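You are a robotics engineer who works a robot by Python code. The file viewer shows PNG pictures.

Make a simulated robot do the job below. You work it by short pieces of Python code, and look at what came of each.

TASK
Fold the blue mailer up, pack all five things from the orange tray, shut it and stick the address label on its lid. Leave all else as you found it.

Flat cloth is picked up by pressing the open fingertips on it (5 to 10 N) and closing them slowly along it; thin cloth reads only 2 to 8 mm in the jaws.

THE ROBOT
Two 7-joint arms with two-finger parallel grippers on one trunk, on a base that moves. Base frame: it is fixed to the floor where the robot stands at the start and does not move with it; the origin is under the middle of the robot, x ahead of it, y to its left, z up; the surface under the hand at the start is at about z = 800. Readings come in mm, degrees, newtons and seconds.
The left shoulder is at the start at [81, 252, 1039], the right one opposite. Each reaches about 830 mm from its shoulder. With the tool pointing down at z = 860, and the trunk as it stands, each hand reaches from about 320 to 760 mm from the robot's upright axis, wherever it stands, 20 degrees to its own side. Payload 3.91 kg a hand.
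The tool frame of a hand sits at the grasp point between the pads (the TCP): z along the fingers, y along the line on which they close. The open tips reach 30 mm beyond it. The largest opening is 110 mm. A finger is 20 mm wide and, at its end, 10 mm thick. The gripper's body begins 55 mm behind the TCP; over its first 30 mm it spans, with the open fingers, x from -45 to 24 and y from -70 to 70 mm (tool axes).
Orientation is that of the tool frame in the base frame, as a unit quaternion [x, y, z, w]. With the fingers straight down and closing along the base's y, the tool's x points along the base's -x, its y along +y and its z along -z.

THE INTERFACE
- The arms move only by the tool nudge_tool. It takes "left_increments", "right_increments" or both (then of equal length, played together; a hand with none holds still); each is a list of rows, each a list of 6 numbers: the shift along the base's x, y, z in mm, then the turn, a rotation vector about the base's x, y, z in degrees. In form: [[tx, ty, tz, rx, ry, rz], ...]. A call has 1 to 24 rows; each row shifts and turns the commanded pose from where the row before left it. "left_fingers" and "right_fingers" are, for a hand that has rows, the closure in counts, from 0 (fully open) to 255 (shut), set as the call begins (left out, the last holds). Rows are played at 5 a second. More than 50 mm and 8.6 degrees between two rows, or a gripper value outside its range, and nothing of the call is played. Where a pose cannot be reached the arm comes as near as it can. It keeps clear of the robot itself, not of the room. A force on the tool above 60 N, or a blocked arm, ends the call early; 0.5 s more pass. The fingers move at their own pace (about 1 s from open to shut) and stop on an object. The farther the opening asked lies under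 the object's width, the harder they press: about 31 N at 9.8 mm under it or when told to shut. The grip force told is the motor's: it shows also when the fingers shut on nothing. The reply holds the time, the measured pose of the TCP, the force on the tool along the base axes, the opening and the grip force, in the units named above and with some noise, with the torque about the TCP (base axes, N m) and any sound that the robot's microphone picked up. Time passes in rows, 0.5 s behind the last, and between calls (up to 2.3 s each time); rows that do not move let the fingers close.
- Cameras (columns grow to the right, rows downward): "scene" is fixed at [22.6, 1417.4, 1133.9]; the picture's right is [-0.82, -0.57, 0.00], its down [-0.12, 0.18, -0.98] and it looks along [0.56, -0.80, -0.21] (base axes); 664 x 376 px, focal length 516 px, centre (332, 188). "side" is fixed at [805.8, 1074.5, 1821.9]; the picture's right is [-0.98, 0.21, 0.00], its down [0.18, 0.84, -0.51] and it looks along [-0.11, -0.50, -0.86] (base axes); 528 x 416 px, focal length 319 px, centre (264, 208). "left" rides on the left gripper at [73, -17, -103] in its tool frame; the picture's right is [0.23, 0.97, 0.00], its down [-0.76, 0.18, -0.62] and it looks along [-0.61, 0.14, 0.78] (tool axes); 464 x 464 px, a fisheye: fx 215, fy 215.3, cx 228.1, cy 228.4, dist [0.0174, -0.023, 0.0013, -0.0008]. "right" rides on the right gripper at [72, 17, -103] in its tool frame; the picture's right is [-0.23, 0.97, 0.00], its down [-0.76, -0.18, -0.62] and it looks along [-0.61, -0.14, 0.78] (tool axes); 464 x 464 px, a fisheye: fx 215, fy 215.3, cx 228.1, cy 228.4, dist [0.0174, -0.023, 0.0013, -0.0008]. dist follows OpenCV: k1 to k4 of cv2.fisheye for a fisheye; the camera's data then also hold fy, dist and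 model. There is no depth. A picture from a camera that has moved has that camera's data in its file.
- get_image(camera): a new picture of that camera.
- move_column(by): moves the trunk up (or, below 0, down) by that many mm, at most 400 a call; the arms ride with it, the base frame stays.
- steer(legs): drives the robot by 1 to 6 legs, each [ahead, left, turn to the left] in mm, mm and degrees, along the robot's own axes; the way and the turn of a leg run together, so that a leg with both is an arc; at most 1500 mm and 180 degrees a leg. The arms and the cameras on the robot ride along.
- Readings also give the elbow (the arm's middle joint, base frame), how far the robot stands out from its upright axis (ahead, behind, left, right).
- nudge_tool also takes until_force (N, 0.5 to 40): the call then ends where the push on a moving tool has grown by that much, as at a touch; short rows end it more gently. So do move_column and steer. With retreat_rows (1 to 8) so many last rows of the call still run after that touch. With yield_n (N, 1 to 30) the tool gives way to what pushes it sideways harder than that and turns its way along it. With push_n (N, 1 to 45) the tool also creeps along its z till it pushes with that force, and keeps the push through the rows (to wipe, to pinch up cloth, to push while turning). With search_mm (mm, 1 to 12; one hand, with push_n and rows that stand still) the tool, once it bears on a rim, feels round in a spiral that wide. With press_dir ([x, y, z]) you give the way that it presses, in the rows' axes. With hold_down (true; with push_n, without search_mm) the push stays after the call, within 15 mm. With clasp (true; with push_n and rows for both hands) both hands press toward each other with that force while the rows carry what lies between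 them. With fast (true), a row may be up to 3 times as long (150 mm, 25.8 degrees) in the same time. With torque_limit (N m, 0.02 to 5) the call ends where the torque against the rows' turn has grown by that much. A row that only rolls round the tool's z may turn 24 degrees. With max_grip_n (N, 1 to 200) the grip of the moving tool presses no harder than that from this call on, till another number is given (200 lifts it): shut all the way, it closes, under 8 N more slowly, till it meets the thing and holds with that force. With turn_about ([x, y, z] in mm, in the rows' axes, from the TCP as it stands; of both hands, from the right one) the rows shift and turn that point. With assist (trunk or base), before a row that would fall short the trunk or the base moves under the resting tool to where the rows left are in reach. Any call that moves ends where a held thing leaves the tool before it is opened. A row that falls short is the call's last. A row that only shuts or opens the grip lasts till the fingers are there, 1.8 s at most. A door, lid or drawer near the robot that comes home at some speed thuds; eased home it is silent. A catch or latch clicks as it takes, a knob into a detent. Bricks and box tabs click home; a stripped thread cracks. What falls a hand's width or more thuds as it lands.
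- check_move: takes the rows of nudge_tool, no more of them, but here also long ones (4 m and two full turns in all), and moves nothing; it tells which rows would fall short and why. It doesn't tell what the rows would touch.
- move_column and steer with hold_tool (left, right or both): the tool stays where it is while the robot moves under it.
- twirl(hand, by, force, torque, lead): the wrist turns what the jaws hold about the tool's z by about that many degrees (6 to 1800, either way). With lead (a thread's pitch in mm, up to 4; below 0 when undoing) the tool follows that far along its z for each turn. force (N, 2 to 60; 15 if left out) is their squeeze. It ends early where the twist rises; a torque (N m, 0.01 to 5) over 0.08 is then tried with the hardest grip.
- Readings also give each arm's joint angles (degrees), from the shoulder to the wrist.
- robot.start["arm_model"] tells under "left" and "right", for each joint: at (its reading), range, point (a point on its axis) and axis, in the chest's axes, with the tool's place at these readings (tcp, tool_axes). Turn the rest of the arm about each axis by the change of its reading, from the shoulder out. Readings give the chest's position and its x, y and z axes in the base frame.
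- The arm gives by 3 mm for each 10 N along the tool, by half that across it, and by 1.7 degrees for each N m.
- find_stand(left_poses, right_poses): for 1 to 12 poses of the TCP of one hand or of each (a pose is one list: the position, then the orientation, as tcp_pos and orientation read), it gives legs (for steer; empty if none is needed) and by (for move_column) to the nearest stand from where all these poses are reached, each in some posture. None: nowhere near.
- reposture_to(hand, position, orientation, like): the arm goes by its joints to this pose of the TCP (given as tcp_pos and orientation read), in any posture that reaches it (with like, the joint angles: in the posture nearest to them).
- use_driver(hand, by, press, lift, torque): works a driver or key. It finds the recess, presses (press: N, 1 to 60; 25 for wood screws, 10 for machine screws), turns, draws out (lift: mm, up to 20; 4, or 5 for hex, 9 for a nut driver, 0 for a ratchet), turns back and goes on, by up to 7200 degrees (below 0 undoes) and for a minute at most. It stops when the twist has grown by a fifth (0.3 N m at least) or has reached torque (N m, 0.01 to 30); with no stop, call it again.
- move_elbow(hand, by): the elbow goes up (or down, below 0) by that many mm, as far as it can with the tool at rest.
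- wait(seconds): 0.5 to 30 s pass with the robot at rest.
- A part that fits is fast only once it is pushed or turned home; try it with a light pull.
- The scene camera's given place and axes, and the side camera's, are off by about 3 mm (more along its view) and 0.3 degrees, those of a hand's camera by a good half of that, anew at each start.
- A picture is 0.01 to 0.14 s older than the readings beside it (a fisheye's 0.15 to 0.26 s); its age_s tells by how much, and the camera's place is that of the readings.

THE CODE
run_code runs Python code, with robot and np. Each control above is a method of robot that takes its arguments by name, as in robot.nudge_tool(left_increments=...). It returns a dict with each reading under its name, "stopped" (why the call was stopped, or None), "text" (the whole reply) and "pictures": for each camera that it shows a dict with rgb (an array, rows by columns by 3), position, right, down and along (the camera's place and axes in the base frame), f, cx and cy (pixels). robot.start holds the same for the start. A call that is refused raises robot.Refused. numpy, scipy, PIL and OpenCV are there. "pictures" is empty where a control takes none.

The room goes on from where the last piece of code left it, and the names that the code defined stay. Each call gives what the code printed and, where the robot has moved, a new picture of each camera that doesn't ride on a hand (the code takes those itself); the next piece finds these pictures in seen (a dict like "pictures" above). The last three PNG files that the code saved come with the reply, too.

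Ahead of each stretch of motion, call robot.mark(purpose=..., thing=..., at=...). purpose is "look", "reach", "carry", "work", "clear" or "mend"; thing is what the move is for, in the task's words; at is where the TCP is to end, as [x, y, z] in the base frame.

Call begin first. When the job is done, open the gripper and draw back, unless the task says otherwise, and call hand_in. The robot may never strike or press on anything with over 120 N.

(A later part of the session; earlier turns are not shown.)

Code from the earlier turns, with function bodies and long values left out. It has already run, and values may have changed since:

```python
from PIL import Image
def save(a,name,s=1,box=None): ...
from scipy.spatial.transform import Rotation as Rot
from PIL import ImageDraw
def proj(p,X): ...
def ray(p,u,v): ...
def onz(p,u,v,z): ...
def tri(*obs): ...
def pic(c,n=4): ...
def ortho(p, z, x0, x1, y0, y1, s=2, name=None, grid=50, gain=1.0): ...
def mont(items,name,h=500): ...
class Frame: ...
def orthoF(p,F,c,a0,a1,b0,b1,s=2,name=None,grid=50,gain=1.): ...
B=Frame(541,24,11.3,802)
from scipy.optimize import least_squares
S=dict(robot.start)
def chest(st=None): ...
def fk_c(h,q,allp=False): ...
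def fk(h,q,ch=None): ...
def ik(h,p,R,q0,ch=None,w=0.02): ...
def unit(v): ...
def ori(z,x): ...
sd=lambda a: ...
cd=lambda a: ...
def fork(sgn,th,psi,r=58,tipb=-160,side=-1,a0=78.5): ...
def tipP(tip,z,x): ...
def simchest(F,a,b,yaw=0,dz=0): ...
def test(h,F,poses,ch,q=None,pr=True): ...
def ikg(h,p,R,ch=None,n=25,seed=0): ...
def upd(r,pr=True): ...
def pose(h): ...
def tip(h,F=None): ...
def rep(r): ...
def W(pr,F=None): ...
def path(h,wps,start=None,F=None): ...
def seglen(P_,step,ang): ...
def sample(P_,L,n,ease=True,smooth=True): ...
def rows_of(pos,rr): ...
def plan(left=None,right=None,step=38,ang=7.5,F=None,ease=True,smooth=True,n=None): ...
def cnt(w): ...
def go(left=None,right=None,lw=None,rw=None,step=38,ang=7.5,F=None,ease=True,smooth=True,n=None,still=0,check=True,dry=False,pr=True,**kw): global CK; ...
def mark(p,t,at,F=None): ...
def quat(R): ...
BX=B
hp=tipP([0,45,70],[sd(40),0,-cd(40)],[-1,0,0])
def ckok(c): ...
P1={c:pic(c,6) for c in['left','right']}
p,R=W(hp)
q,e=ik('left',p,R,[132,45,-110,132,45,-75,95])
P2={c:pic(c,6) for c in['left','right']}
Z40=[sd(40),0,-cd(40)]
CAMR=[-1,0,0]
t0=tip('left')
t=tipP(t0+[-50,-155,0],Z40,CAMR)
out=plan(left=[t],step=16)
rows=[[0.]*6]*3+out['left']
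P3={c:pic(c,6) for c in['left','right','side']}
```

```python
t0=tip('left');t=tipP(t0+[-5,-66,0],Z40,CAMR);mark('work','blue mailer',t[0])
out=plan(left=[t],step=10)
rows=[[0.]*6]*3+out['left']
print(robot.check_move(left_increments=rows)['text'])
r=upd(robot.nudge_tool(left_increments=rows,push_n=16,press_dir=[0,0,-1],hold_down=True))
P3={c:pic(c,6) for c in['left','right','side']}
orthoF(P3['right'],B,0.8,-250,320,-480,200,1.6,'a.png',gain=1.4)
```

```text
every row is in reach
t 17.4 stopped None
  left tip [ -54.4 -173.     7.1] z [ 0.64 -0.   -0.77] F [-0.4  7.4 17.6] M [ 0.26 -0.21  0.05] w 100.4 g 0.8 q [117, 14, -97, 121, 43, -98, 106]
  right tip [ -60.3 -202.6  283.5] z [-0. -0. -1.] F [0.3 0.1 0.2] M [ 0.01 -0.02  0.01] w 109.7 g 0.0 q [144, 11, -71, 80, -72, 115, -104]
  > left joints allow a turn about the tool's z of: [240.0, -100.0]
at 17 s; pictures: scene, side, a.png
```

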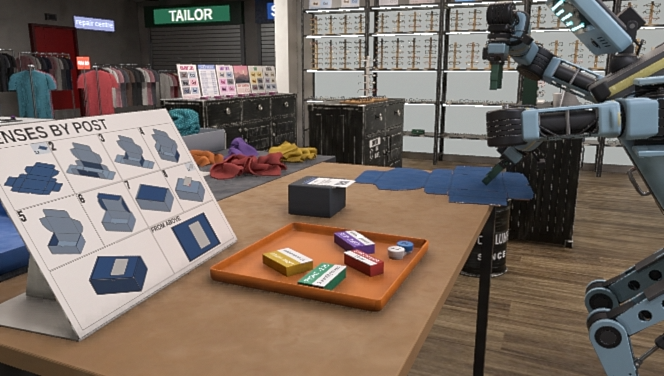

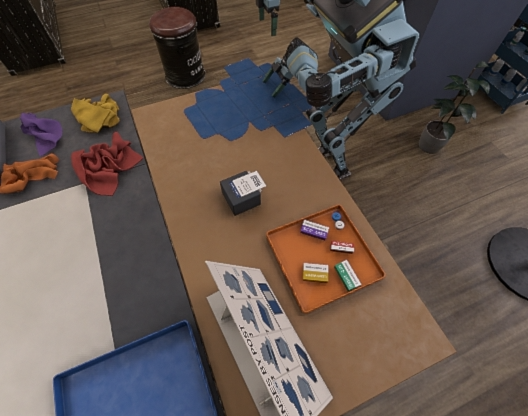

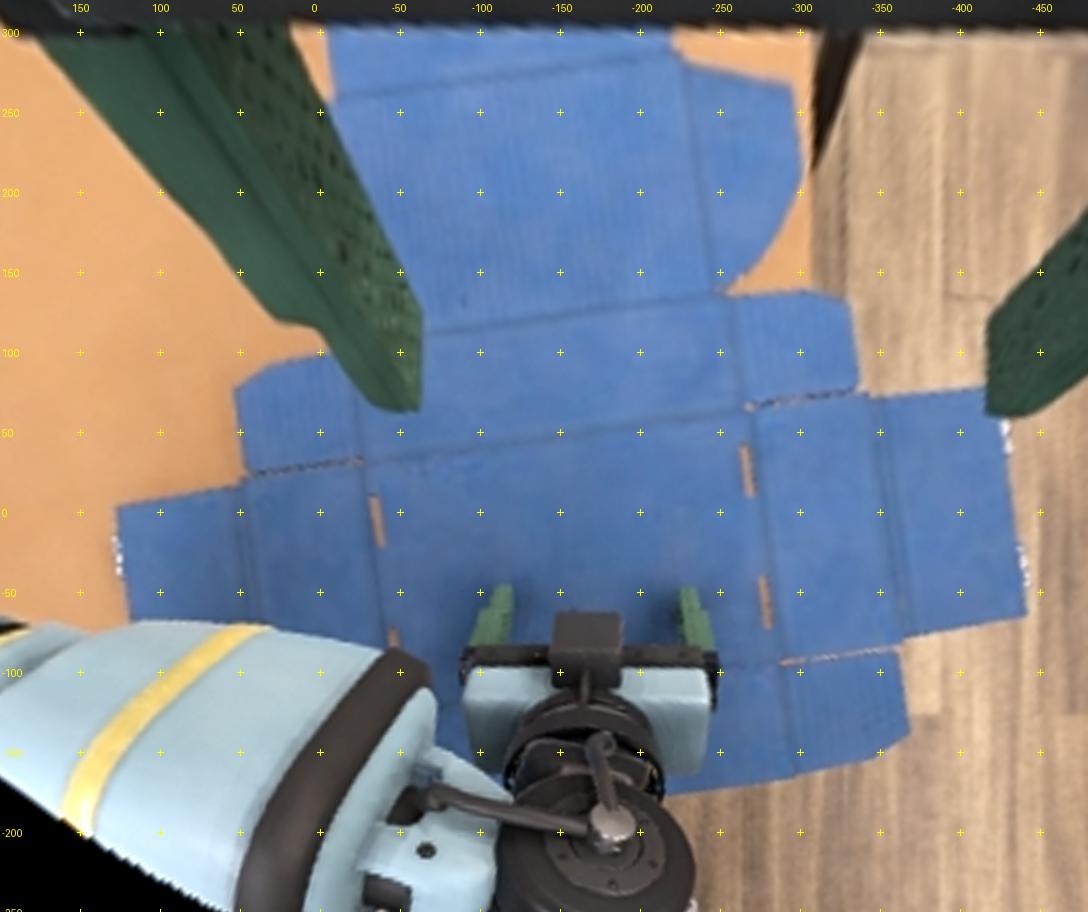

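```python
def Tm(R=np.eye(3),t=(0,0,0)):
    M=np.eye(4);M[:3,:3]=R;M[:3,3]=t;return M
def hinge(p,ax,deg):
    R=Rot.from_rotvec(np.radians(deg)*np.array(ax,float)).as_matrix();p=np.array(p,float);return Tm(R,p-R@p)
def ap(M,pts): pts=np.array([list(p)+[0]*(3-len(p)) for p in pts],float);return pts@M[:3,:3].T+M[:3,3]
A0=dict(front=0,back=0,lid=0,tuck=0,dl=0,dr=0,efl=0,efr=0,ebl=0,ebr=0,sl=0,sr=0,rl=0,rr=0)
def boxmodel(**k):
    A=dict(A0);A.update(k);o={};I=np.eye(4);HA=78.5
    o['base']=ap(I,[(-HA,-123),(-HA,123),(HA,123),(HA,-123)])
    for i,(sa,sb) in enumerate([(1,1),(1,-1),(-1,1),(-1,-1)]): o['slot%d'%i]=ap(I,[(sa*25,sb*113.5),(sa*58,sb*113.5),(sa*58,sb*119),(sa*25,sb*119)])
    for n,s in(('front',-1),('back',1)):
        M=hinge((s*HA,0,0),(0,-s,0),A[n]);o[n]=ap(M,[(s*HA,-120),(s*HA,120),(s*153.5,120),(s*153.5,-120)])
        for m,t in(('l',1),('r',-1)):
            E=M@hinge((0,t*120,0),(t,0,0),A['e'+n[0]+m]);o['e'+n[0]+m]=ap(E,[(s*83,t*120),(s*83,t*195),(s*136,t*195),(s*148,t*172),(s*151,t*120)])
        if s==1:
            L=M@hinge((153.5,0,0),(0,-1,0),A['lid']);o['lid']=ap(L,[(153.5,-112),(153.5,112),(306.5,112),(306.5,-112)])
            T=L@hinge((306.5,0,0),(0,-1,0),A['tuck']);o['tuck']=ap(T,[(306.5,-108),(306.5,108),(362,107),(376,93),(376,-93),(362,-107)])
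            for m,t in(('l',1),('r',-1)):
                D=L@hinge((0,t*112,0),(t,0,0),A['d'+m]);o['d'+m]=ap(D,[(157,t*112),(168,t*141),(195,t*164),(224,t*178),(277,t*178),(301,t*112)])
    for m,t in(('l',1),('r',-1)):
        M=hinge((0,t*123,0),(t,0,0),A['s'+m]);o['s'+m]=ap(M,[(-HA,t*123),(HA,t*123),(HA,t*198),(-HA,t*198)])
        M=M@hinge((0,t*198,0),(t,0,0),A['r'+m]/2)@hinge((0,t*206,0),(t,0,0),A['r'+m]/2);o['i'+m]=ap(M,[(-76,t*206),(76,t*206),(73,t*278),(-73,t*278)])
    return o
def overlay(p,F=None,s=2,box=None,name=None,only=None,gain=1.2,extra=None,**k):
    F=F or BX;im=Image.fromarray(np.clip(p['rgb']*float(gain),0,255).astype('uint8'));box=box or (0,0,im.width,im.height)
    im=im.crop(box);im=im.resize((int(im.width*s),int(im.height*s)),Image.BICUBIC);D=ImageDraw.Draw(im)
    mod=boxmodel(**k)
    if extra: mod.update(extra)
    for n,poly in mod.items():
        if only is not None and n not in only: continue
        pts=np.concatenate([np.linspace(a,b,12) for a,b in zip(poly,np.roll(poly,-1,0))])
        uv=(proj(p,F.w(pts))+PXO-box[:2])*s
        D.line([tuple(x) for x in uv],fill=(255,255,0),width=1)
    if name: im.save(name)
    return im
PXO=0.5
def cat(ims,name):
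    M=Image.new('RGB',(sum(i.width for i in ims),max(i.height for i in ims)));x=0
    for i in ims:M.paste(i,(x,0));x+=i.width
    M.save(name)
o=B.w([-30.6,-157.4,0]);BX=Frame(o[0],o[1],11.3+7.7,802.8)
overlay(P3['right'],s=4,box=(100,20,400,290),name='a.png')
overlay(P3['left'],s=2.2,name='b.png')
print(tip('left'),tip('right'),BX.l([46.8,-247.8,0]), BX.l(B.w([100,-306,0])))
seq=[tipP([75,-215,170],[0,.75,-.66],[0,.66,.75]),fork(1,0,0,r=45,tipb=-225)]
seq[1]=(seq[1][0]+[0,0,8],seq[1][1])
print(go(right=[seq[1]],dry=True)['text'])
```

```text
[-25.67150934 -12.27225831   6.34434853] [-35.44319976 -40.79859842 282.70005995] [-504.35119295   55.78461145 -802.8       ] [ 109.51205873 -164.75869929   -0.8       ]
25 rows right hand would fall short: row 6, 7, 8, 9, 10, 11, 12, 13 (row 6: joint 3, 6 at its end (1 is at the shoulder); short by 17.0 mm and 7.0 degrees; the last pose is in reach with the trunk moved by -200.0 mm; with assist the robot looks for a place from which the rows are in reach)
right hand would fall short: row 6, 7, 8, 9, 10, 11, 12, 13 (row 6: joint 3, 6 at its end (1 is at the shoulder); short by 17.0 mm and 7.0 degrees; the last pose is in reach with the trunk moved by -200.0 mm; with assist the robot looks for a place from which the rows are in reach)
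at 17 s; pictures: scene, side, a.png, b.png
```

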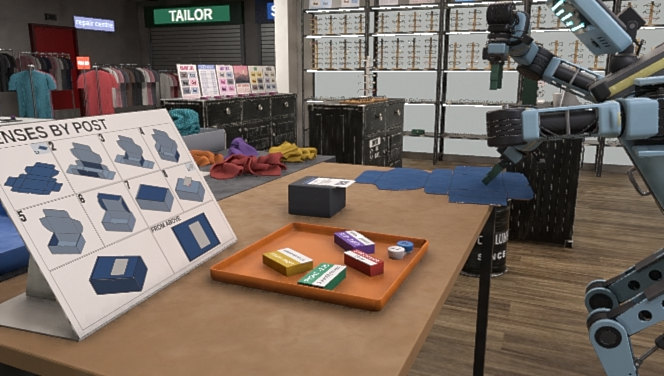

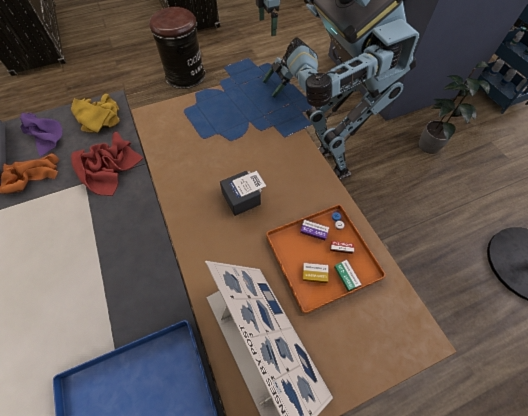

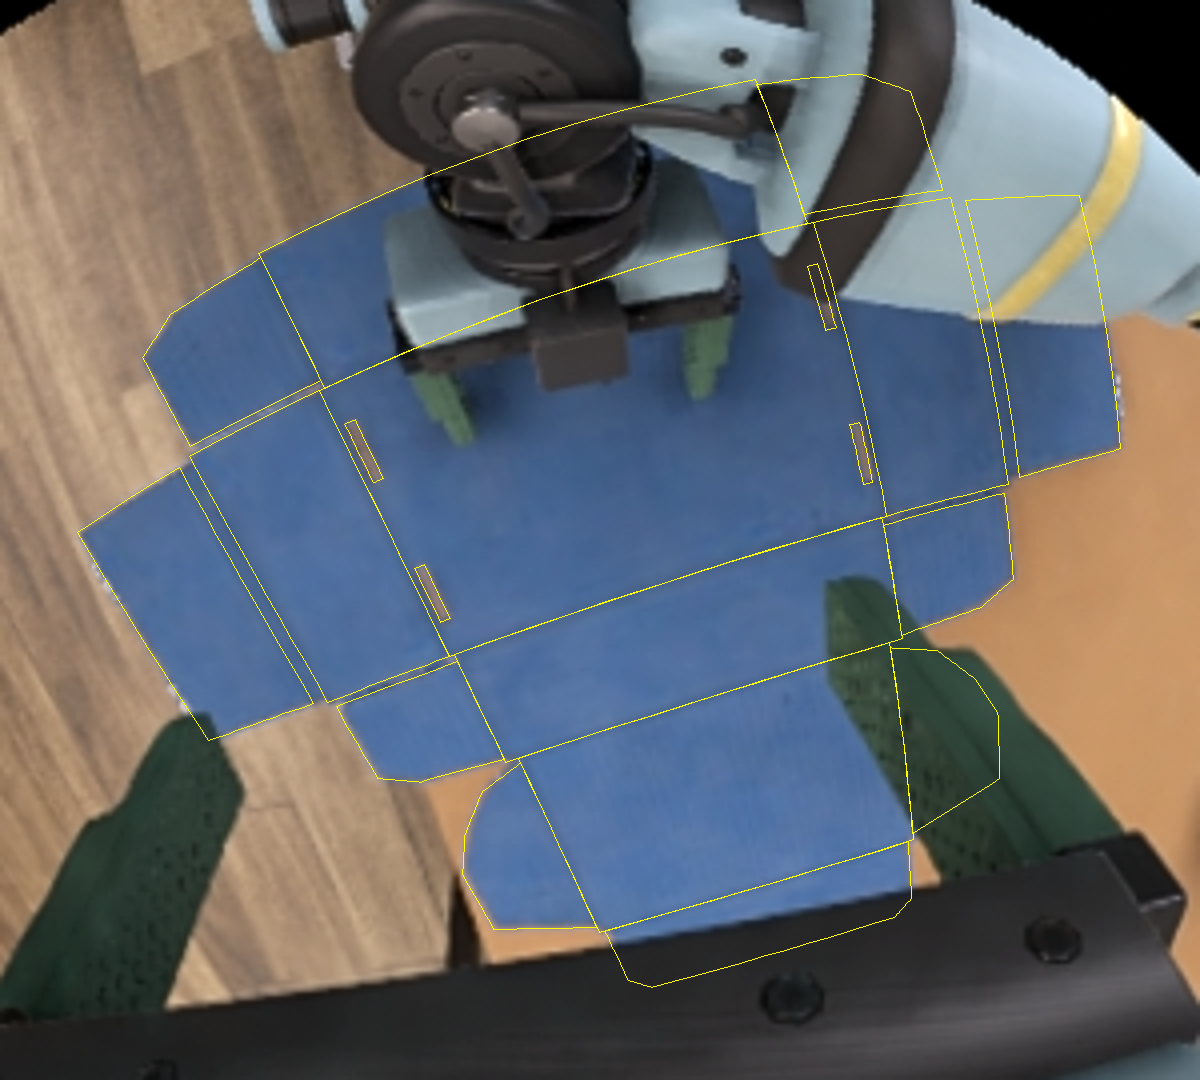

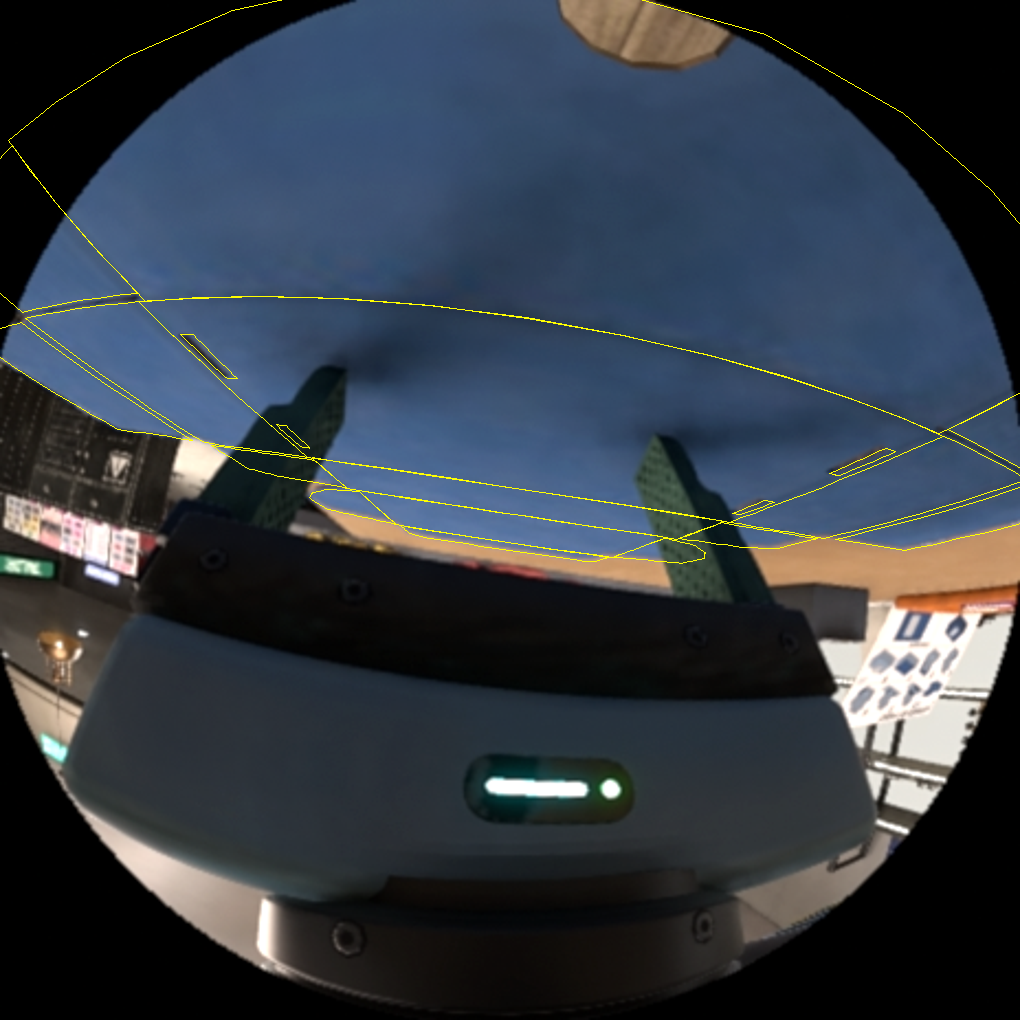

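```python
ch=simchest(BX,-465,-10)
seq=[('s',tipP([50,-150,220],[0,.3,-1],[-1,0,0])),('s2',tipP([100,-220,140],[0,1,-1],[-1,0,1])),('s3',tipP([120,-230,70],[0,1,-.3],[0,0,1]))]
seq+=[('pre',fork(1,30,0,r=52,tipb=-215)),('pre',fork(1,0,0,r=52,tipb=-215))]+[('back%d'%t,fork(1,t,t/4,r=52,tipb=-172)) for t in(0,30,60,90,120)]
seq+=[('front%d'%t,fork(-1,t,t/4,r=52,tipb=-172)) for t in(60,30,0,30,60,90,120)]
test('right',BX,seq,ch)
test('left',BX,[('h',(BX.l(pose('left')[0]),BX.R.T@pose('left')[1])),('h2',tipP([0,50,0],[sd(8),0,-cd(8)],CAMR))],ch)
d=np.array([-465+504.4,-10-55.8,0]);d=Rot.from_euler('z',4.2,degrees=True).apply(d);print(d)
mark('reach','blue mailer',fork(1,0,0,r=52,tipb=-172)[0])
upd(robot.steer(legs=[[float(d[0]),float(d[1]),8.4]],hold_tool='left'))
print(BX.l(S['robot x, y, heading'][:2]+[0]),S['robot x, y, heading'])
P3={c:pic(c,6) for c in['right']}
overlay(P3['right'],s=4,box=(100,20,400,290),name='a.png')
```

```text
s err 0.0 [ 131.   36.  -66.   95.  -73.  103. -115.] elbow [-101. -438.  283.]
s2 err 0.0 [ 111.   52.  -62.   89.  -61.   82. -108.] elbow [-161. -512.  202.]
s3 err 0.0 [ 95.  53. -61.  76. -35.  72. -84.] elbow [-180. -512.  140.]
pre err 0.0 [ 89.  47. -67.  64. -16.  75. -43.] elbow [-171. -486.  105.]
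pre err 0.0 [ 91.  44. -74.  58. -12.  78. -18.] elbow [-158. -473.  103.]
back0 err 0.0 [ 91.  42. -74.  62. -12.  71. -18.] elbow [-153. -464.   98.]
back30 err 0.0 [ 94.  41. -71.  62. -20.  77. -40.] elbow [-144. -461.  110.]
back60 err 0.0 [ 95.  46. -68.  74. -31.  73. -60.] elbow [-157. -485.  127.]
back90 err 0.0 [ 93.  55. -64.  93. -44.  60. -75.] elbow [-193. -522.  140.]
back120 err 0.0 [ 88.  66. -63. 113. -59.  38. -87.] elbow [-243. -556.  152.]
front60 err 0.0 [  69.   84.  -63.  133.  -20.   31. -132.] elbow [-338. -592.  195.]
front30 err 0.0 [  27.   76.  -27.  129.  -19.   38. -171.] elbow [-367. -584.  141.]
front0 err 0.0 [  17.   39.    0.  121.  -55.   71. -171.] elbow [-427. -475.  -20.]
front30 err 0.0 [  13.   50.    1.  129.  -53.   56. -139.] elbow [-429. -518.   23.]
front60 err 0.0 [  22.   66.   -6.  133.  -52.   44. -103.] elbow [-382. -566.   94.]
front90 err 0.0 [ 47.  66. -22. 127. -58.  56. -61.] elbow [-321. -563.  100.]
front120 err 0.0 [ 67.  56. -35. 112. -56.  76. -34.] elbow [-251. -529.   82.]
h err 0.0 [118.  14. -98. 130.  42. -99. 107.] elbow [-55. 295. 198.]
h2 err 0.0 [114.  25. -83. 114.  75. -96.  87.] elbow [-72. 355. 188.]
[ 44.11326377 -62.73770763   0.        ]
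t 19.4 stopped None
  left tip [-26.3 -13.6   8. ] z [ 0.64 -0.09 -0.77] F [-0.2  1.8 16.2] M [ 0.32 -0.25  0.22] w 100.4 g 0.5 q [117, 14, -98, 129, 41, -98, 106]
  right tip [ 14.1 -36.5 283.5] z [ 0.  0. -1.] F [-0.2 -0.2  0.1] M [ 0.01 -0.    0.  ] w 109.7 g 0.0 q [144, 11, -71, 80, -72, 115, -104]
[-466.48219544   -6.85714003 -802.8       ] [103.0, -294.7, 19.3]
at 19 s; pictures: scene, side, a.png
```

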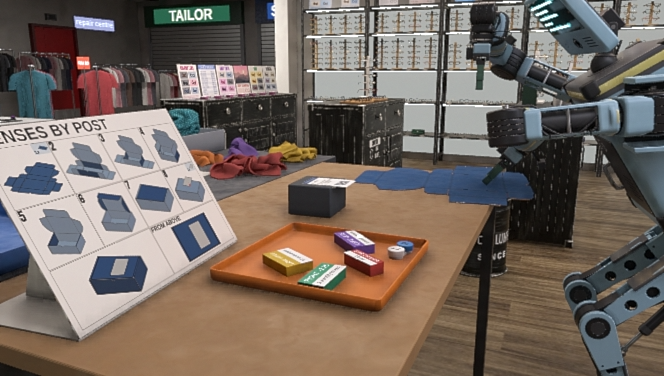

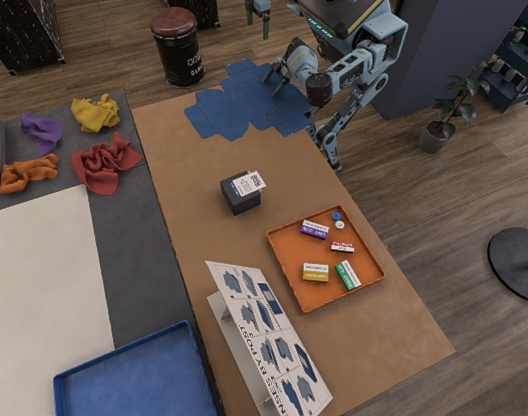

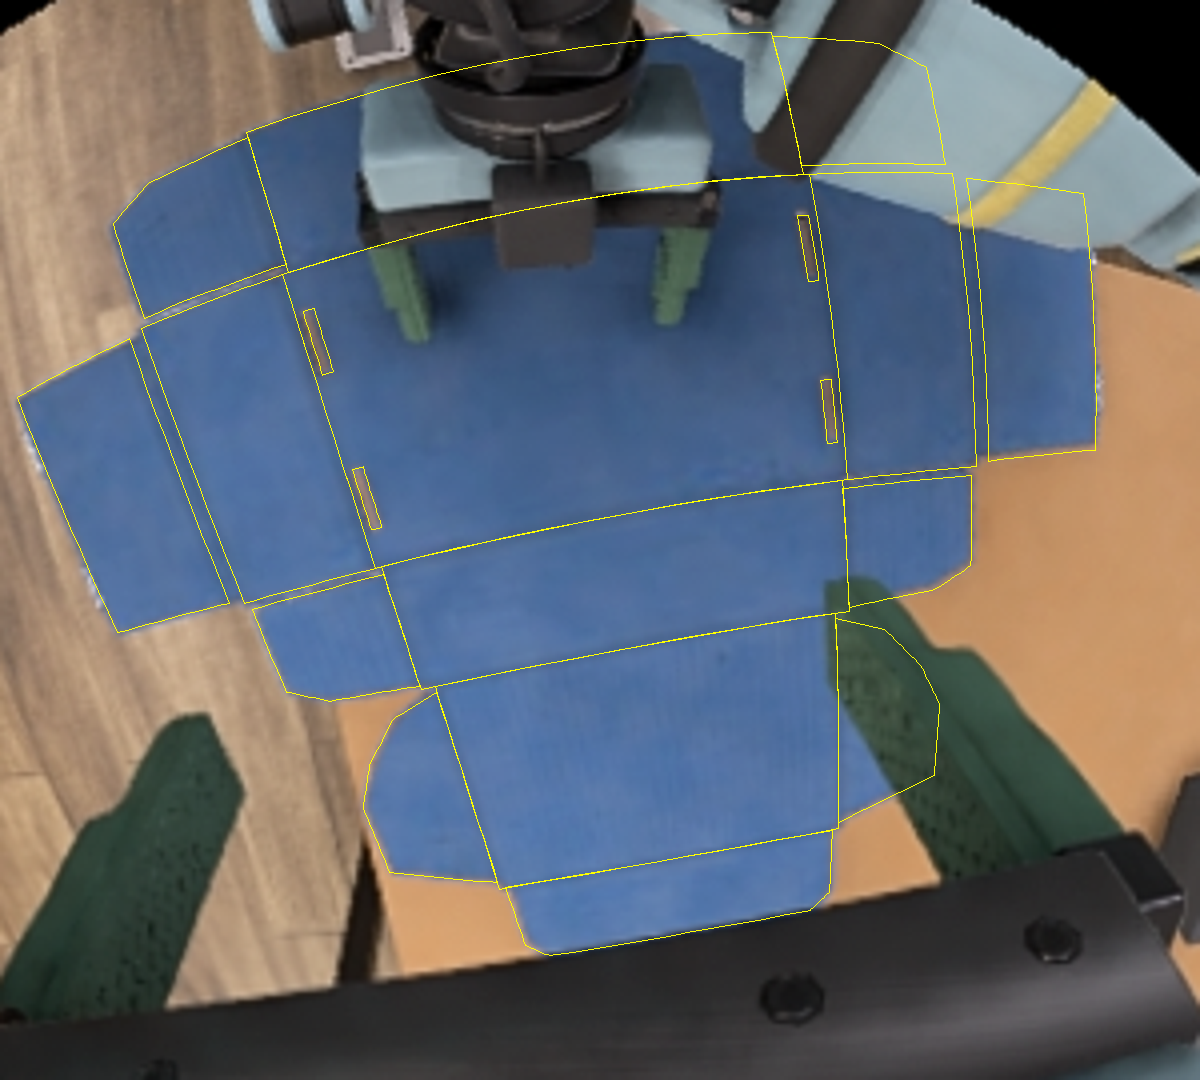

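```python
pre=fork(1,0,0,r=52,tipb=-212)
mark('reach','blue mailer',pre[0])
wps=[tipP([55,-150,240],[0,.35,-1],[-1,0,0]),tipP([105,-215,170],[0,1,-.7],[-.6,0,1]),tipP([128,-222,105],[0,1,-.1],[1,0,.6]),tipP([132,-220,50],[0,1,0],[1,0,0]),(pre[0]+[0,0,-1],pre[1])]
go(right=wps,rw=22,ang=8.2,step=40)
P4={c:pic(c,4) for c in['right']}
overlay(P4['right'],s=2.2,name='a.png')
```

```text
t 26.8 stopped None
  left tip [-26.4 -13.6   8.1] z [ 0.64 -0.09 -0.76] F [ 2.3  1.3 15.5] M [ 0.26 -0.24 -0.02] w 100.0 g 0.1 q [117, 14, -98, 129, 41, -98, 106]
  right tip [ 131.3 -209.4   -2.7] z [-0.    1.    0.01] F [ 0.5  0.3 -0.2] M [-0.03  0.   -0.01] w 22.2 g 0.0 q [96, 43, -86, 55, -3, 78, -24]
  > right joints allow a turn about the tool's z of: [210.0, -160.0]
at 27 s; pictures: scene, side, a.png
```

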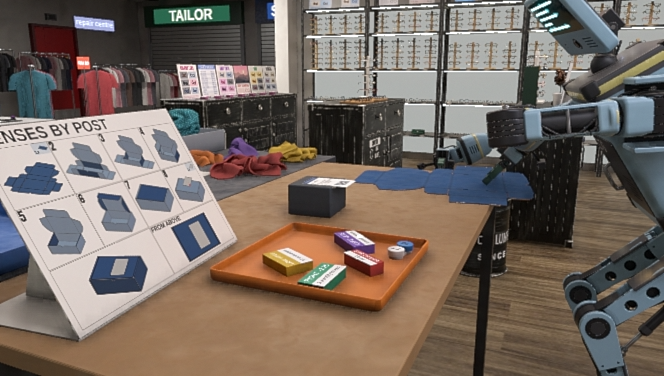

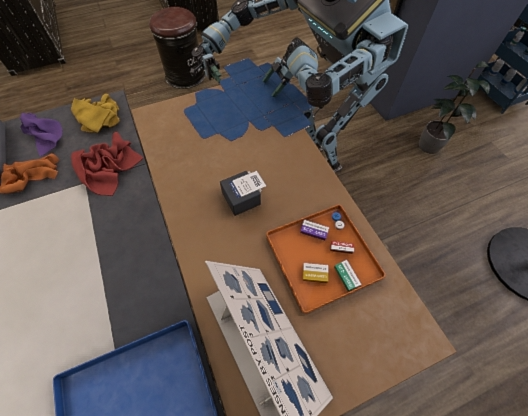

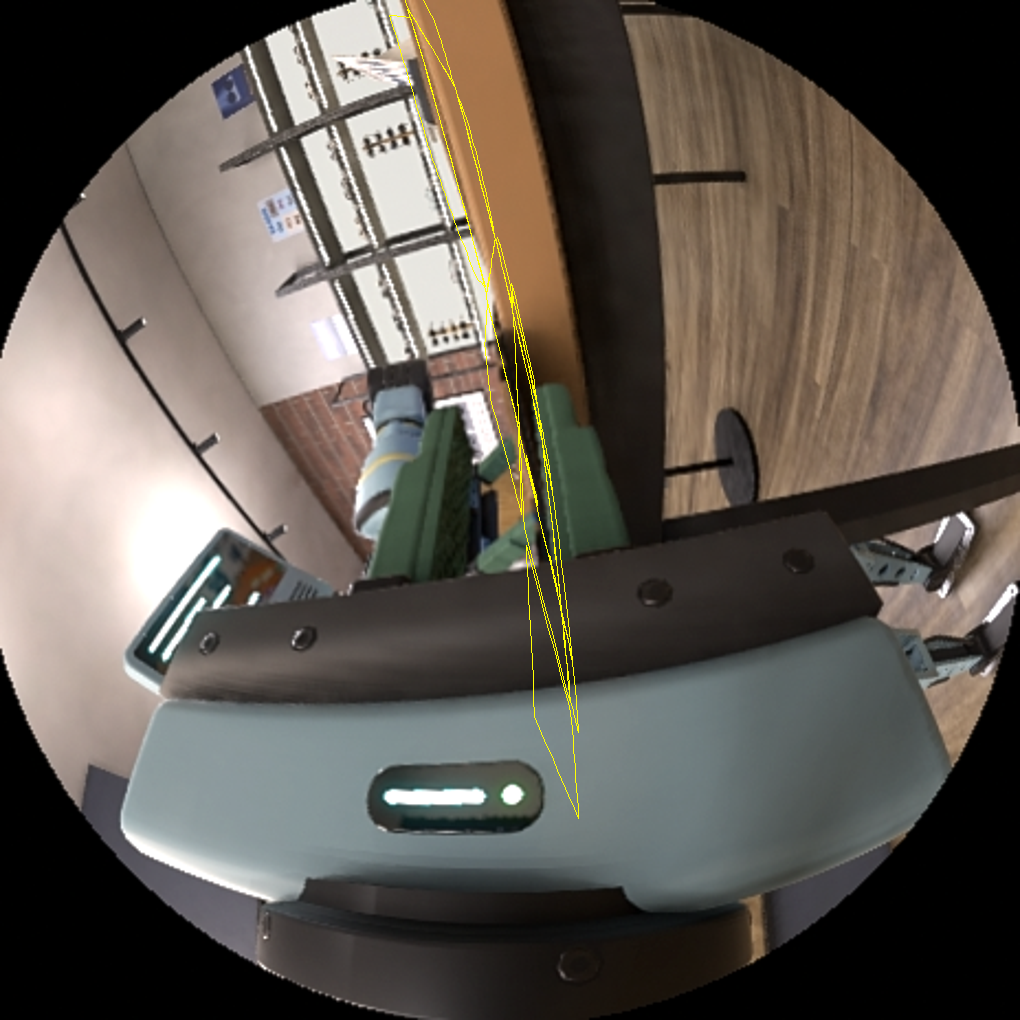

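```python
def forkb(th,psi,r,tipb,sgn=1,side=-1):
    p,R=fork(sgn,th,psi,r=r,tipb=tipb,side=side);return p+[0,0,-1],R
t=forkb(0,0,50,-174);mark('reach','blue mailer',t[0])
go(right=[t],step=8,rw=14,until_force=5)
r=upd(robot.nudge_tool(right_increments=[[0]*6]*2,right_fingers=cnt(4.3)))
P4={c:pic(c,4) for c in['right']}
overlay(P4['right'],s=6,box=(170,110,310,290),name='a.png',only=[],gain=1.6)
```

```text
t 28.7 stopped None
  left tip [-26.3 -13.6   8.1] z [ 0.64 -0.09 -0.76] F [ 0.2  2.2 17. ] M [ 0.28 -0.26  0.01] w 100.0 g 0.0 q [117, 14, -98, 129, 41, -98, 106]
  right tip [ 1.291e+02 -1.770e+02  1.000e-01] z [-0.    1.   -0.01] F [0.2 0.2 0.6] M [ 0.03  0.01 -0.01] w 13.6 g 0.1 q [96, 43, -86, 60, -4, 72, -23]
  > right joints allow a turn about the tool's z of: [220.0, -170.0]
t 29.4 stopped None
  left tip [-26.3 -13.6   8.1] z [ 0.64 -0.09 -0.76] F [-0.1  1.4 16.5] M [ 0.26 -0.24 -0.02] w 100.0 g 0.0 q [117, 14, -98, 129, 41, -98, 106]
  right tip [ 128.6 -177.     0.5] z [-0.    1.   -0.01] F [-0.4  0.1 -0.7] M [ 0.01  0.01 -0.01] w 4.7 g 0.8 q [96, 43, -86, 61, -4, 72, -23]
  > right joints allow a turn about the tool's z of: [220.0, -170.0]
at 29 s; pictures: scene, side, a.png
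```

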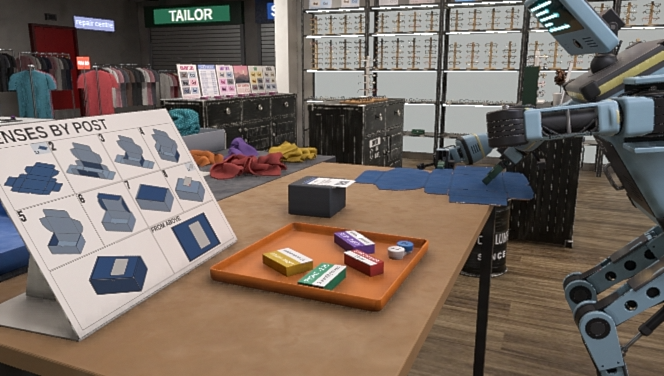

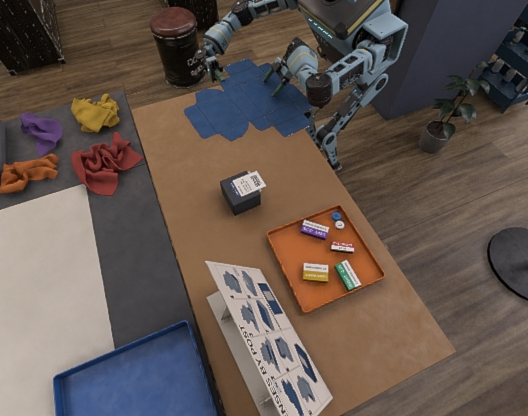

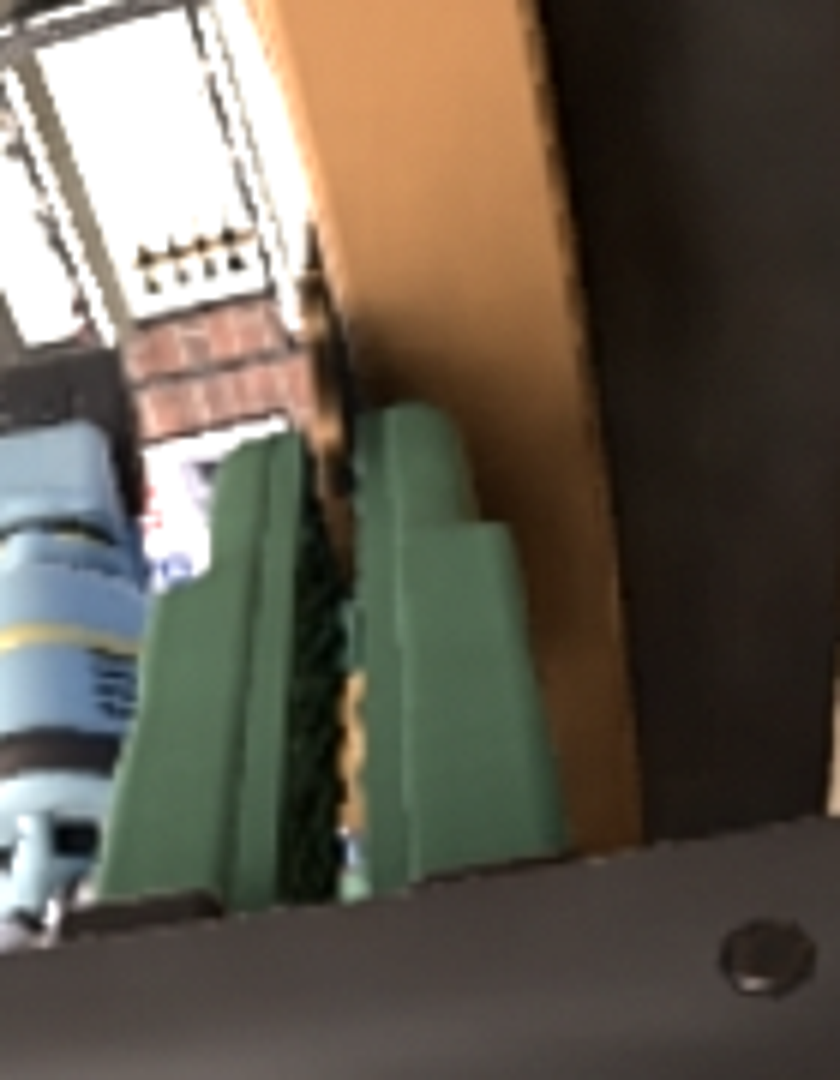

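```python
CMD={'left':None,'right':None}
def path(h,wps,start=None,F=None):
    return [start or CMD[h] or pose(h)]+[W(w,F) for w in wps]
_go=go
def go(left=None,right=None,**kw):
    r=_go(left=left,right=right,**kw)
    if kw.get('dry'): return r
    for h,w in(('left',left),('right',right)):
        if w: CMD[h]=None if (r['stopped'] or 'push_n' in kw or 'yield_n' in kw or 'short' in r['text']) else W(w[-1],kw.get('F'))
    return r
def fing(h,w,n=2,**kw): return upd(robot.nudge_tool(**{h+'_increments':[[0]*6]*n,h+'_fingers':cnt(w)},**kw))
def backp(th):
    psi=np.interp(th,[0,20,70,120],[0,3,28,35]);r=np.interp(th,[0,20,70],[50,48,42]);tb=np.interp(th,[0,12,28,50],[-175,-174,-170,-150])
    return forkb(th,psi,r,tb)
wps=[backp(t) for t in range(5,106,5)]
mark('work','blue mailer',wps[-1][0])
go(right=wps,ang=6,still=3)
P5={c:pic(c,4) for c in['right','left','side','scene']}
cat([overlay(P5['scene'],s=4,box=(400,60,600,240),back=105),overlay(P5['side'],s=4,box=(180,0,340,180),back=105)],'a.png')
cat([overlay(P5['right'],s=1.7,back=105),overlay(P5['left'],s=1.7,back=105)],'b.png')
```

```text
t 34.2 stopped None
  left tip [-28.4 -12.6   7.6] z [ 0.63 -0.08 -0.77] F [-4.5  6.9 16.2] M [ 0.22 -0.07  0.32] w 99.4 g 0.0 q [117, 14, -98, 129, 41, -99, 107]
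  right tip [  70.1 -153.1   38.9] z [ 0.16  0.84 -0.52] F [  6.5 -10.3  -2.1] M [ 0.13 -0.02 -0.51] w 9.1 g 13.9 q [106, 60, -83, 105, -54, 41, -76]
  > right joints allow a turn about the tool's z of: [300.0, -100.0]
at 34 s; pictures: scene, side, a.png, b.png
```

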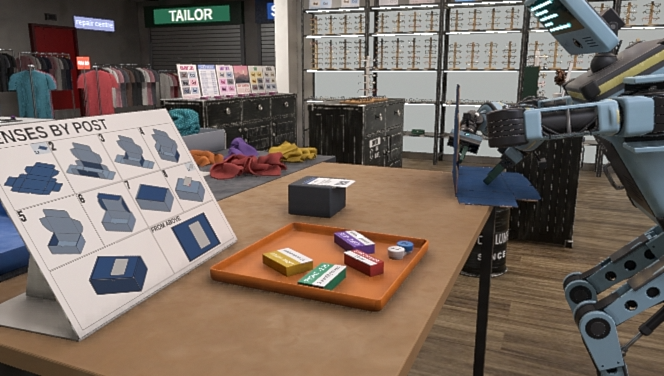

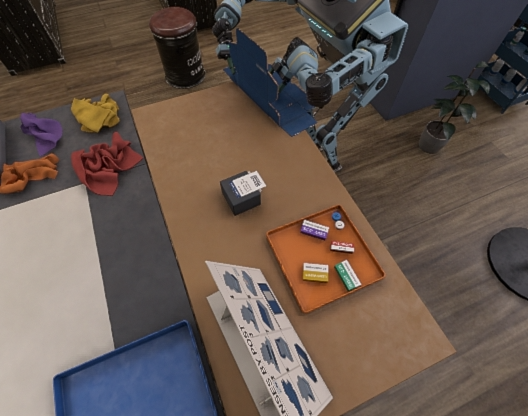

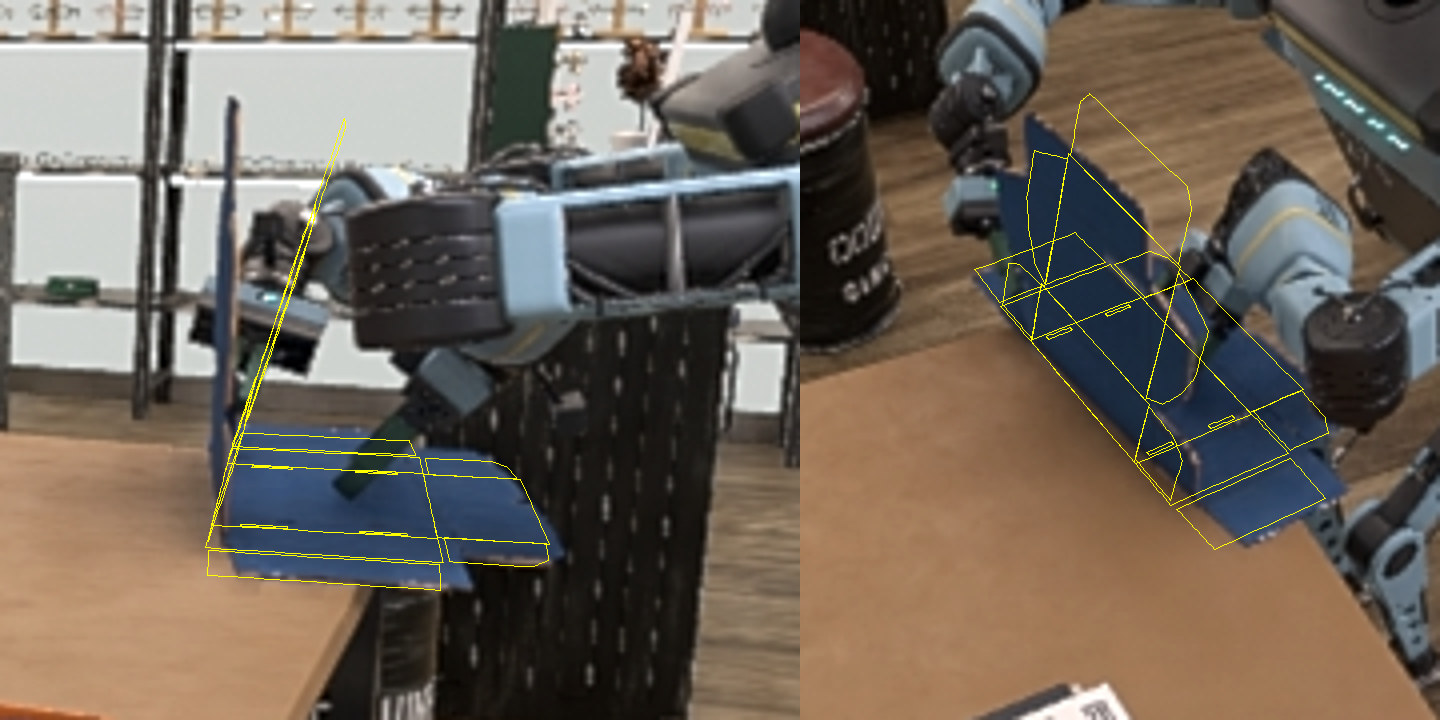

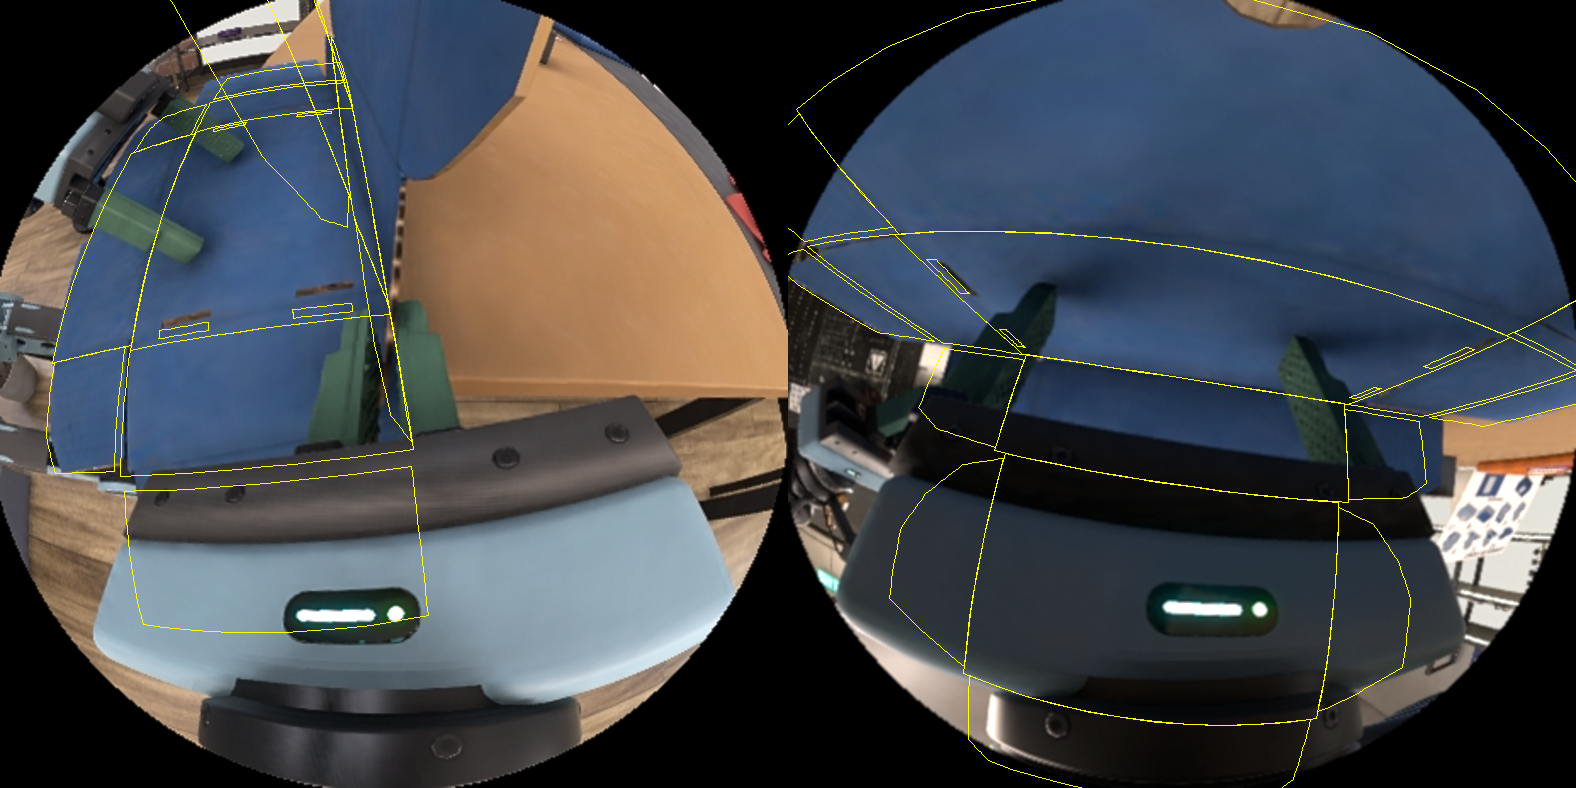

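```python
def zoom(p,box,s,name=None,gain=1.3,tick=10):
    im=Image.fromarray(np.clip(p['rgb']*float(gain),0,255).astype('uint8')).crop(box);im=im.resize((int(im.width*s),int(im.height*s)),Image.BICUBIC);D=ImageDraw.Draw(im)
    D.text((2,2),str(box[:2])+' x%g'%s,fill=(255,255,0))
    if name: im.save(name)
    return im
def px(u,v,s,o=(0,0)): return (u/s+o[0]-PXO,v/s+o[1]-PXO)
def fitframe(obs,F,free=(),fix=None,pr=True):
    # obs: (picture, model point or (panel,idx), (u,v))
    fix=fix or {}
    def mk(x):
        G=Frame(x[0],x[1],x[2],F.o[2]);k=dict(fix);k.update(zip([f for f,_ in free],x[3:]));return G,k
    def f(x):
        G,k=mk(x);m=boxmodel(**k);e=[]
        for p,X,uv in obs:
            if isinstance(X[0],str): X=m[X[0]].mean(0) if X[1] is None else m[X[0]][X[1]]
            e+=list(proj(p,G.w(X))-uv)
        return np.r_[e,.002*(x[:3]-[F.o[0],F.o[1],F.yaw])]
    s=least_squares(f,[F.o[0],F.o[1],F.yaw]+[v for _,v in free]);G,k=mk(s.x)
    if pr: print('shift',F.l(G.o).round(1),'yaw',round(G.yaw,2),{a:round(b,1) for a,b in k.items()},'res',s.fun[:-3].round(1))
    return G,k
orthoF(P5['right'],BX,0,-180,120,-290,290,2,'a.png',gain=1.4)
zoom(P5['right'],(150,0,330,270),4,'b.png')
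```

```text
at 34 s; pictures: a.png, b.png
```

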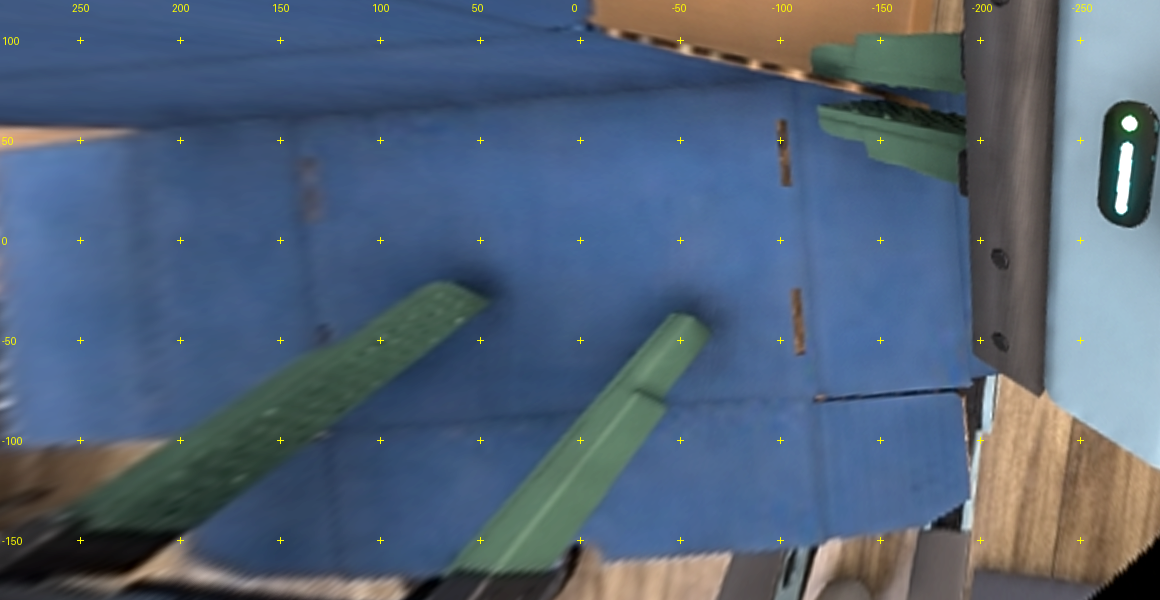

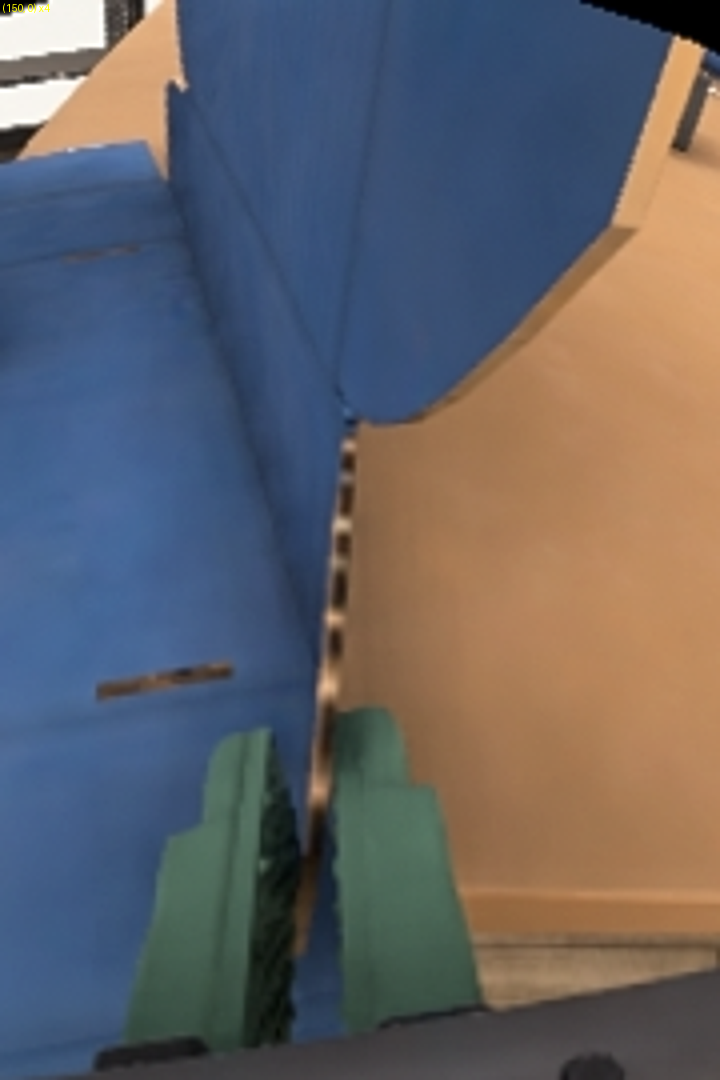

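```python
def reframe(a,b,dyaw):
    global BX
    o=BX.w([a,b,0]);BX=Frame(o[0],o[1],BX.yaw+dyaw,BX.o[2])
reframe(-7.9,10.6,4.5)
p=P5['right'];o=(150,0)
obs=[(p,('ebr',4),px(350,425,4,o)),(p,('ebr',3),px(312,840,4,o)),(p,('dr',3),px(615,226,4,o)),(p,('slot1',None),px(165,681,4,o)),(p,('slot0',None),px(102,255,4,o)),(p,('slot3',None),px(186,320,1.7)),(p,('ebl',3),px(175,83,4,o))]
G,k=fitframe(obs,BX,free=[('back',90),('ebr',0),('lid',0)])
print(tip('right'),tip('left'))
cat([overlay(P5['scene'],s=4,box=(400,60,600,240),**k),overlay(P5['side'],s=4,box=(180,0,340,180),**k)],'a.png')
overlay(p,s=4,box=(0,0,330,270),name='b.png',**k)
```

```text
shift [ 4.1 -9.   0. ] yaw 22.08 {'back': np.float64(94.4), 'ebr': np.float64(14.0), 'lid': np.float64(-6.1)} res [ -5.3  12.9   0.8 -24.2  -1.6   9.4   1.4   8.3   3.6   2.7   1.1   5.8
   1.2  -0.2]
[  64.88793442 -169.33643502   38.86517853] [-22.30064689 -21.47721778   7.55759978]
at 34 s; pictures: a.png, b.png
```

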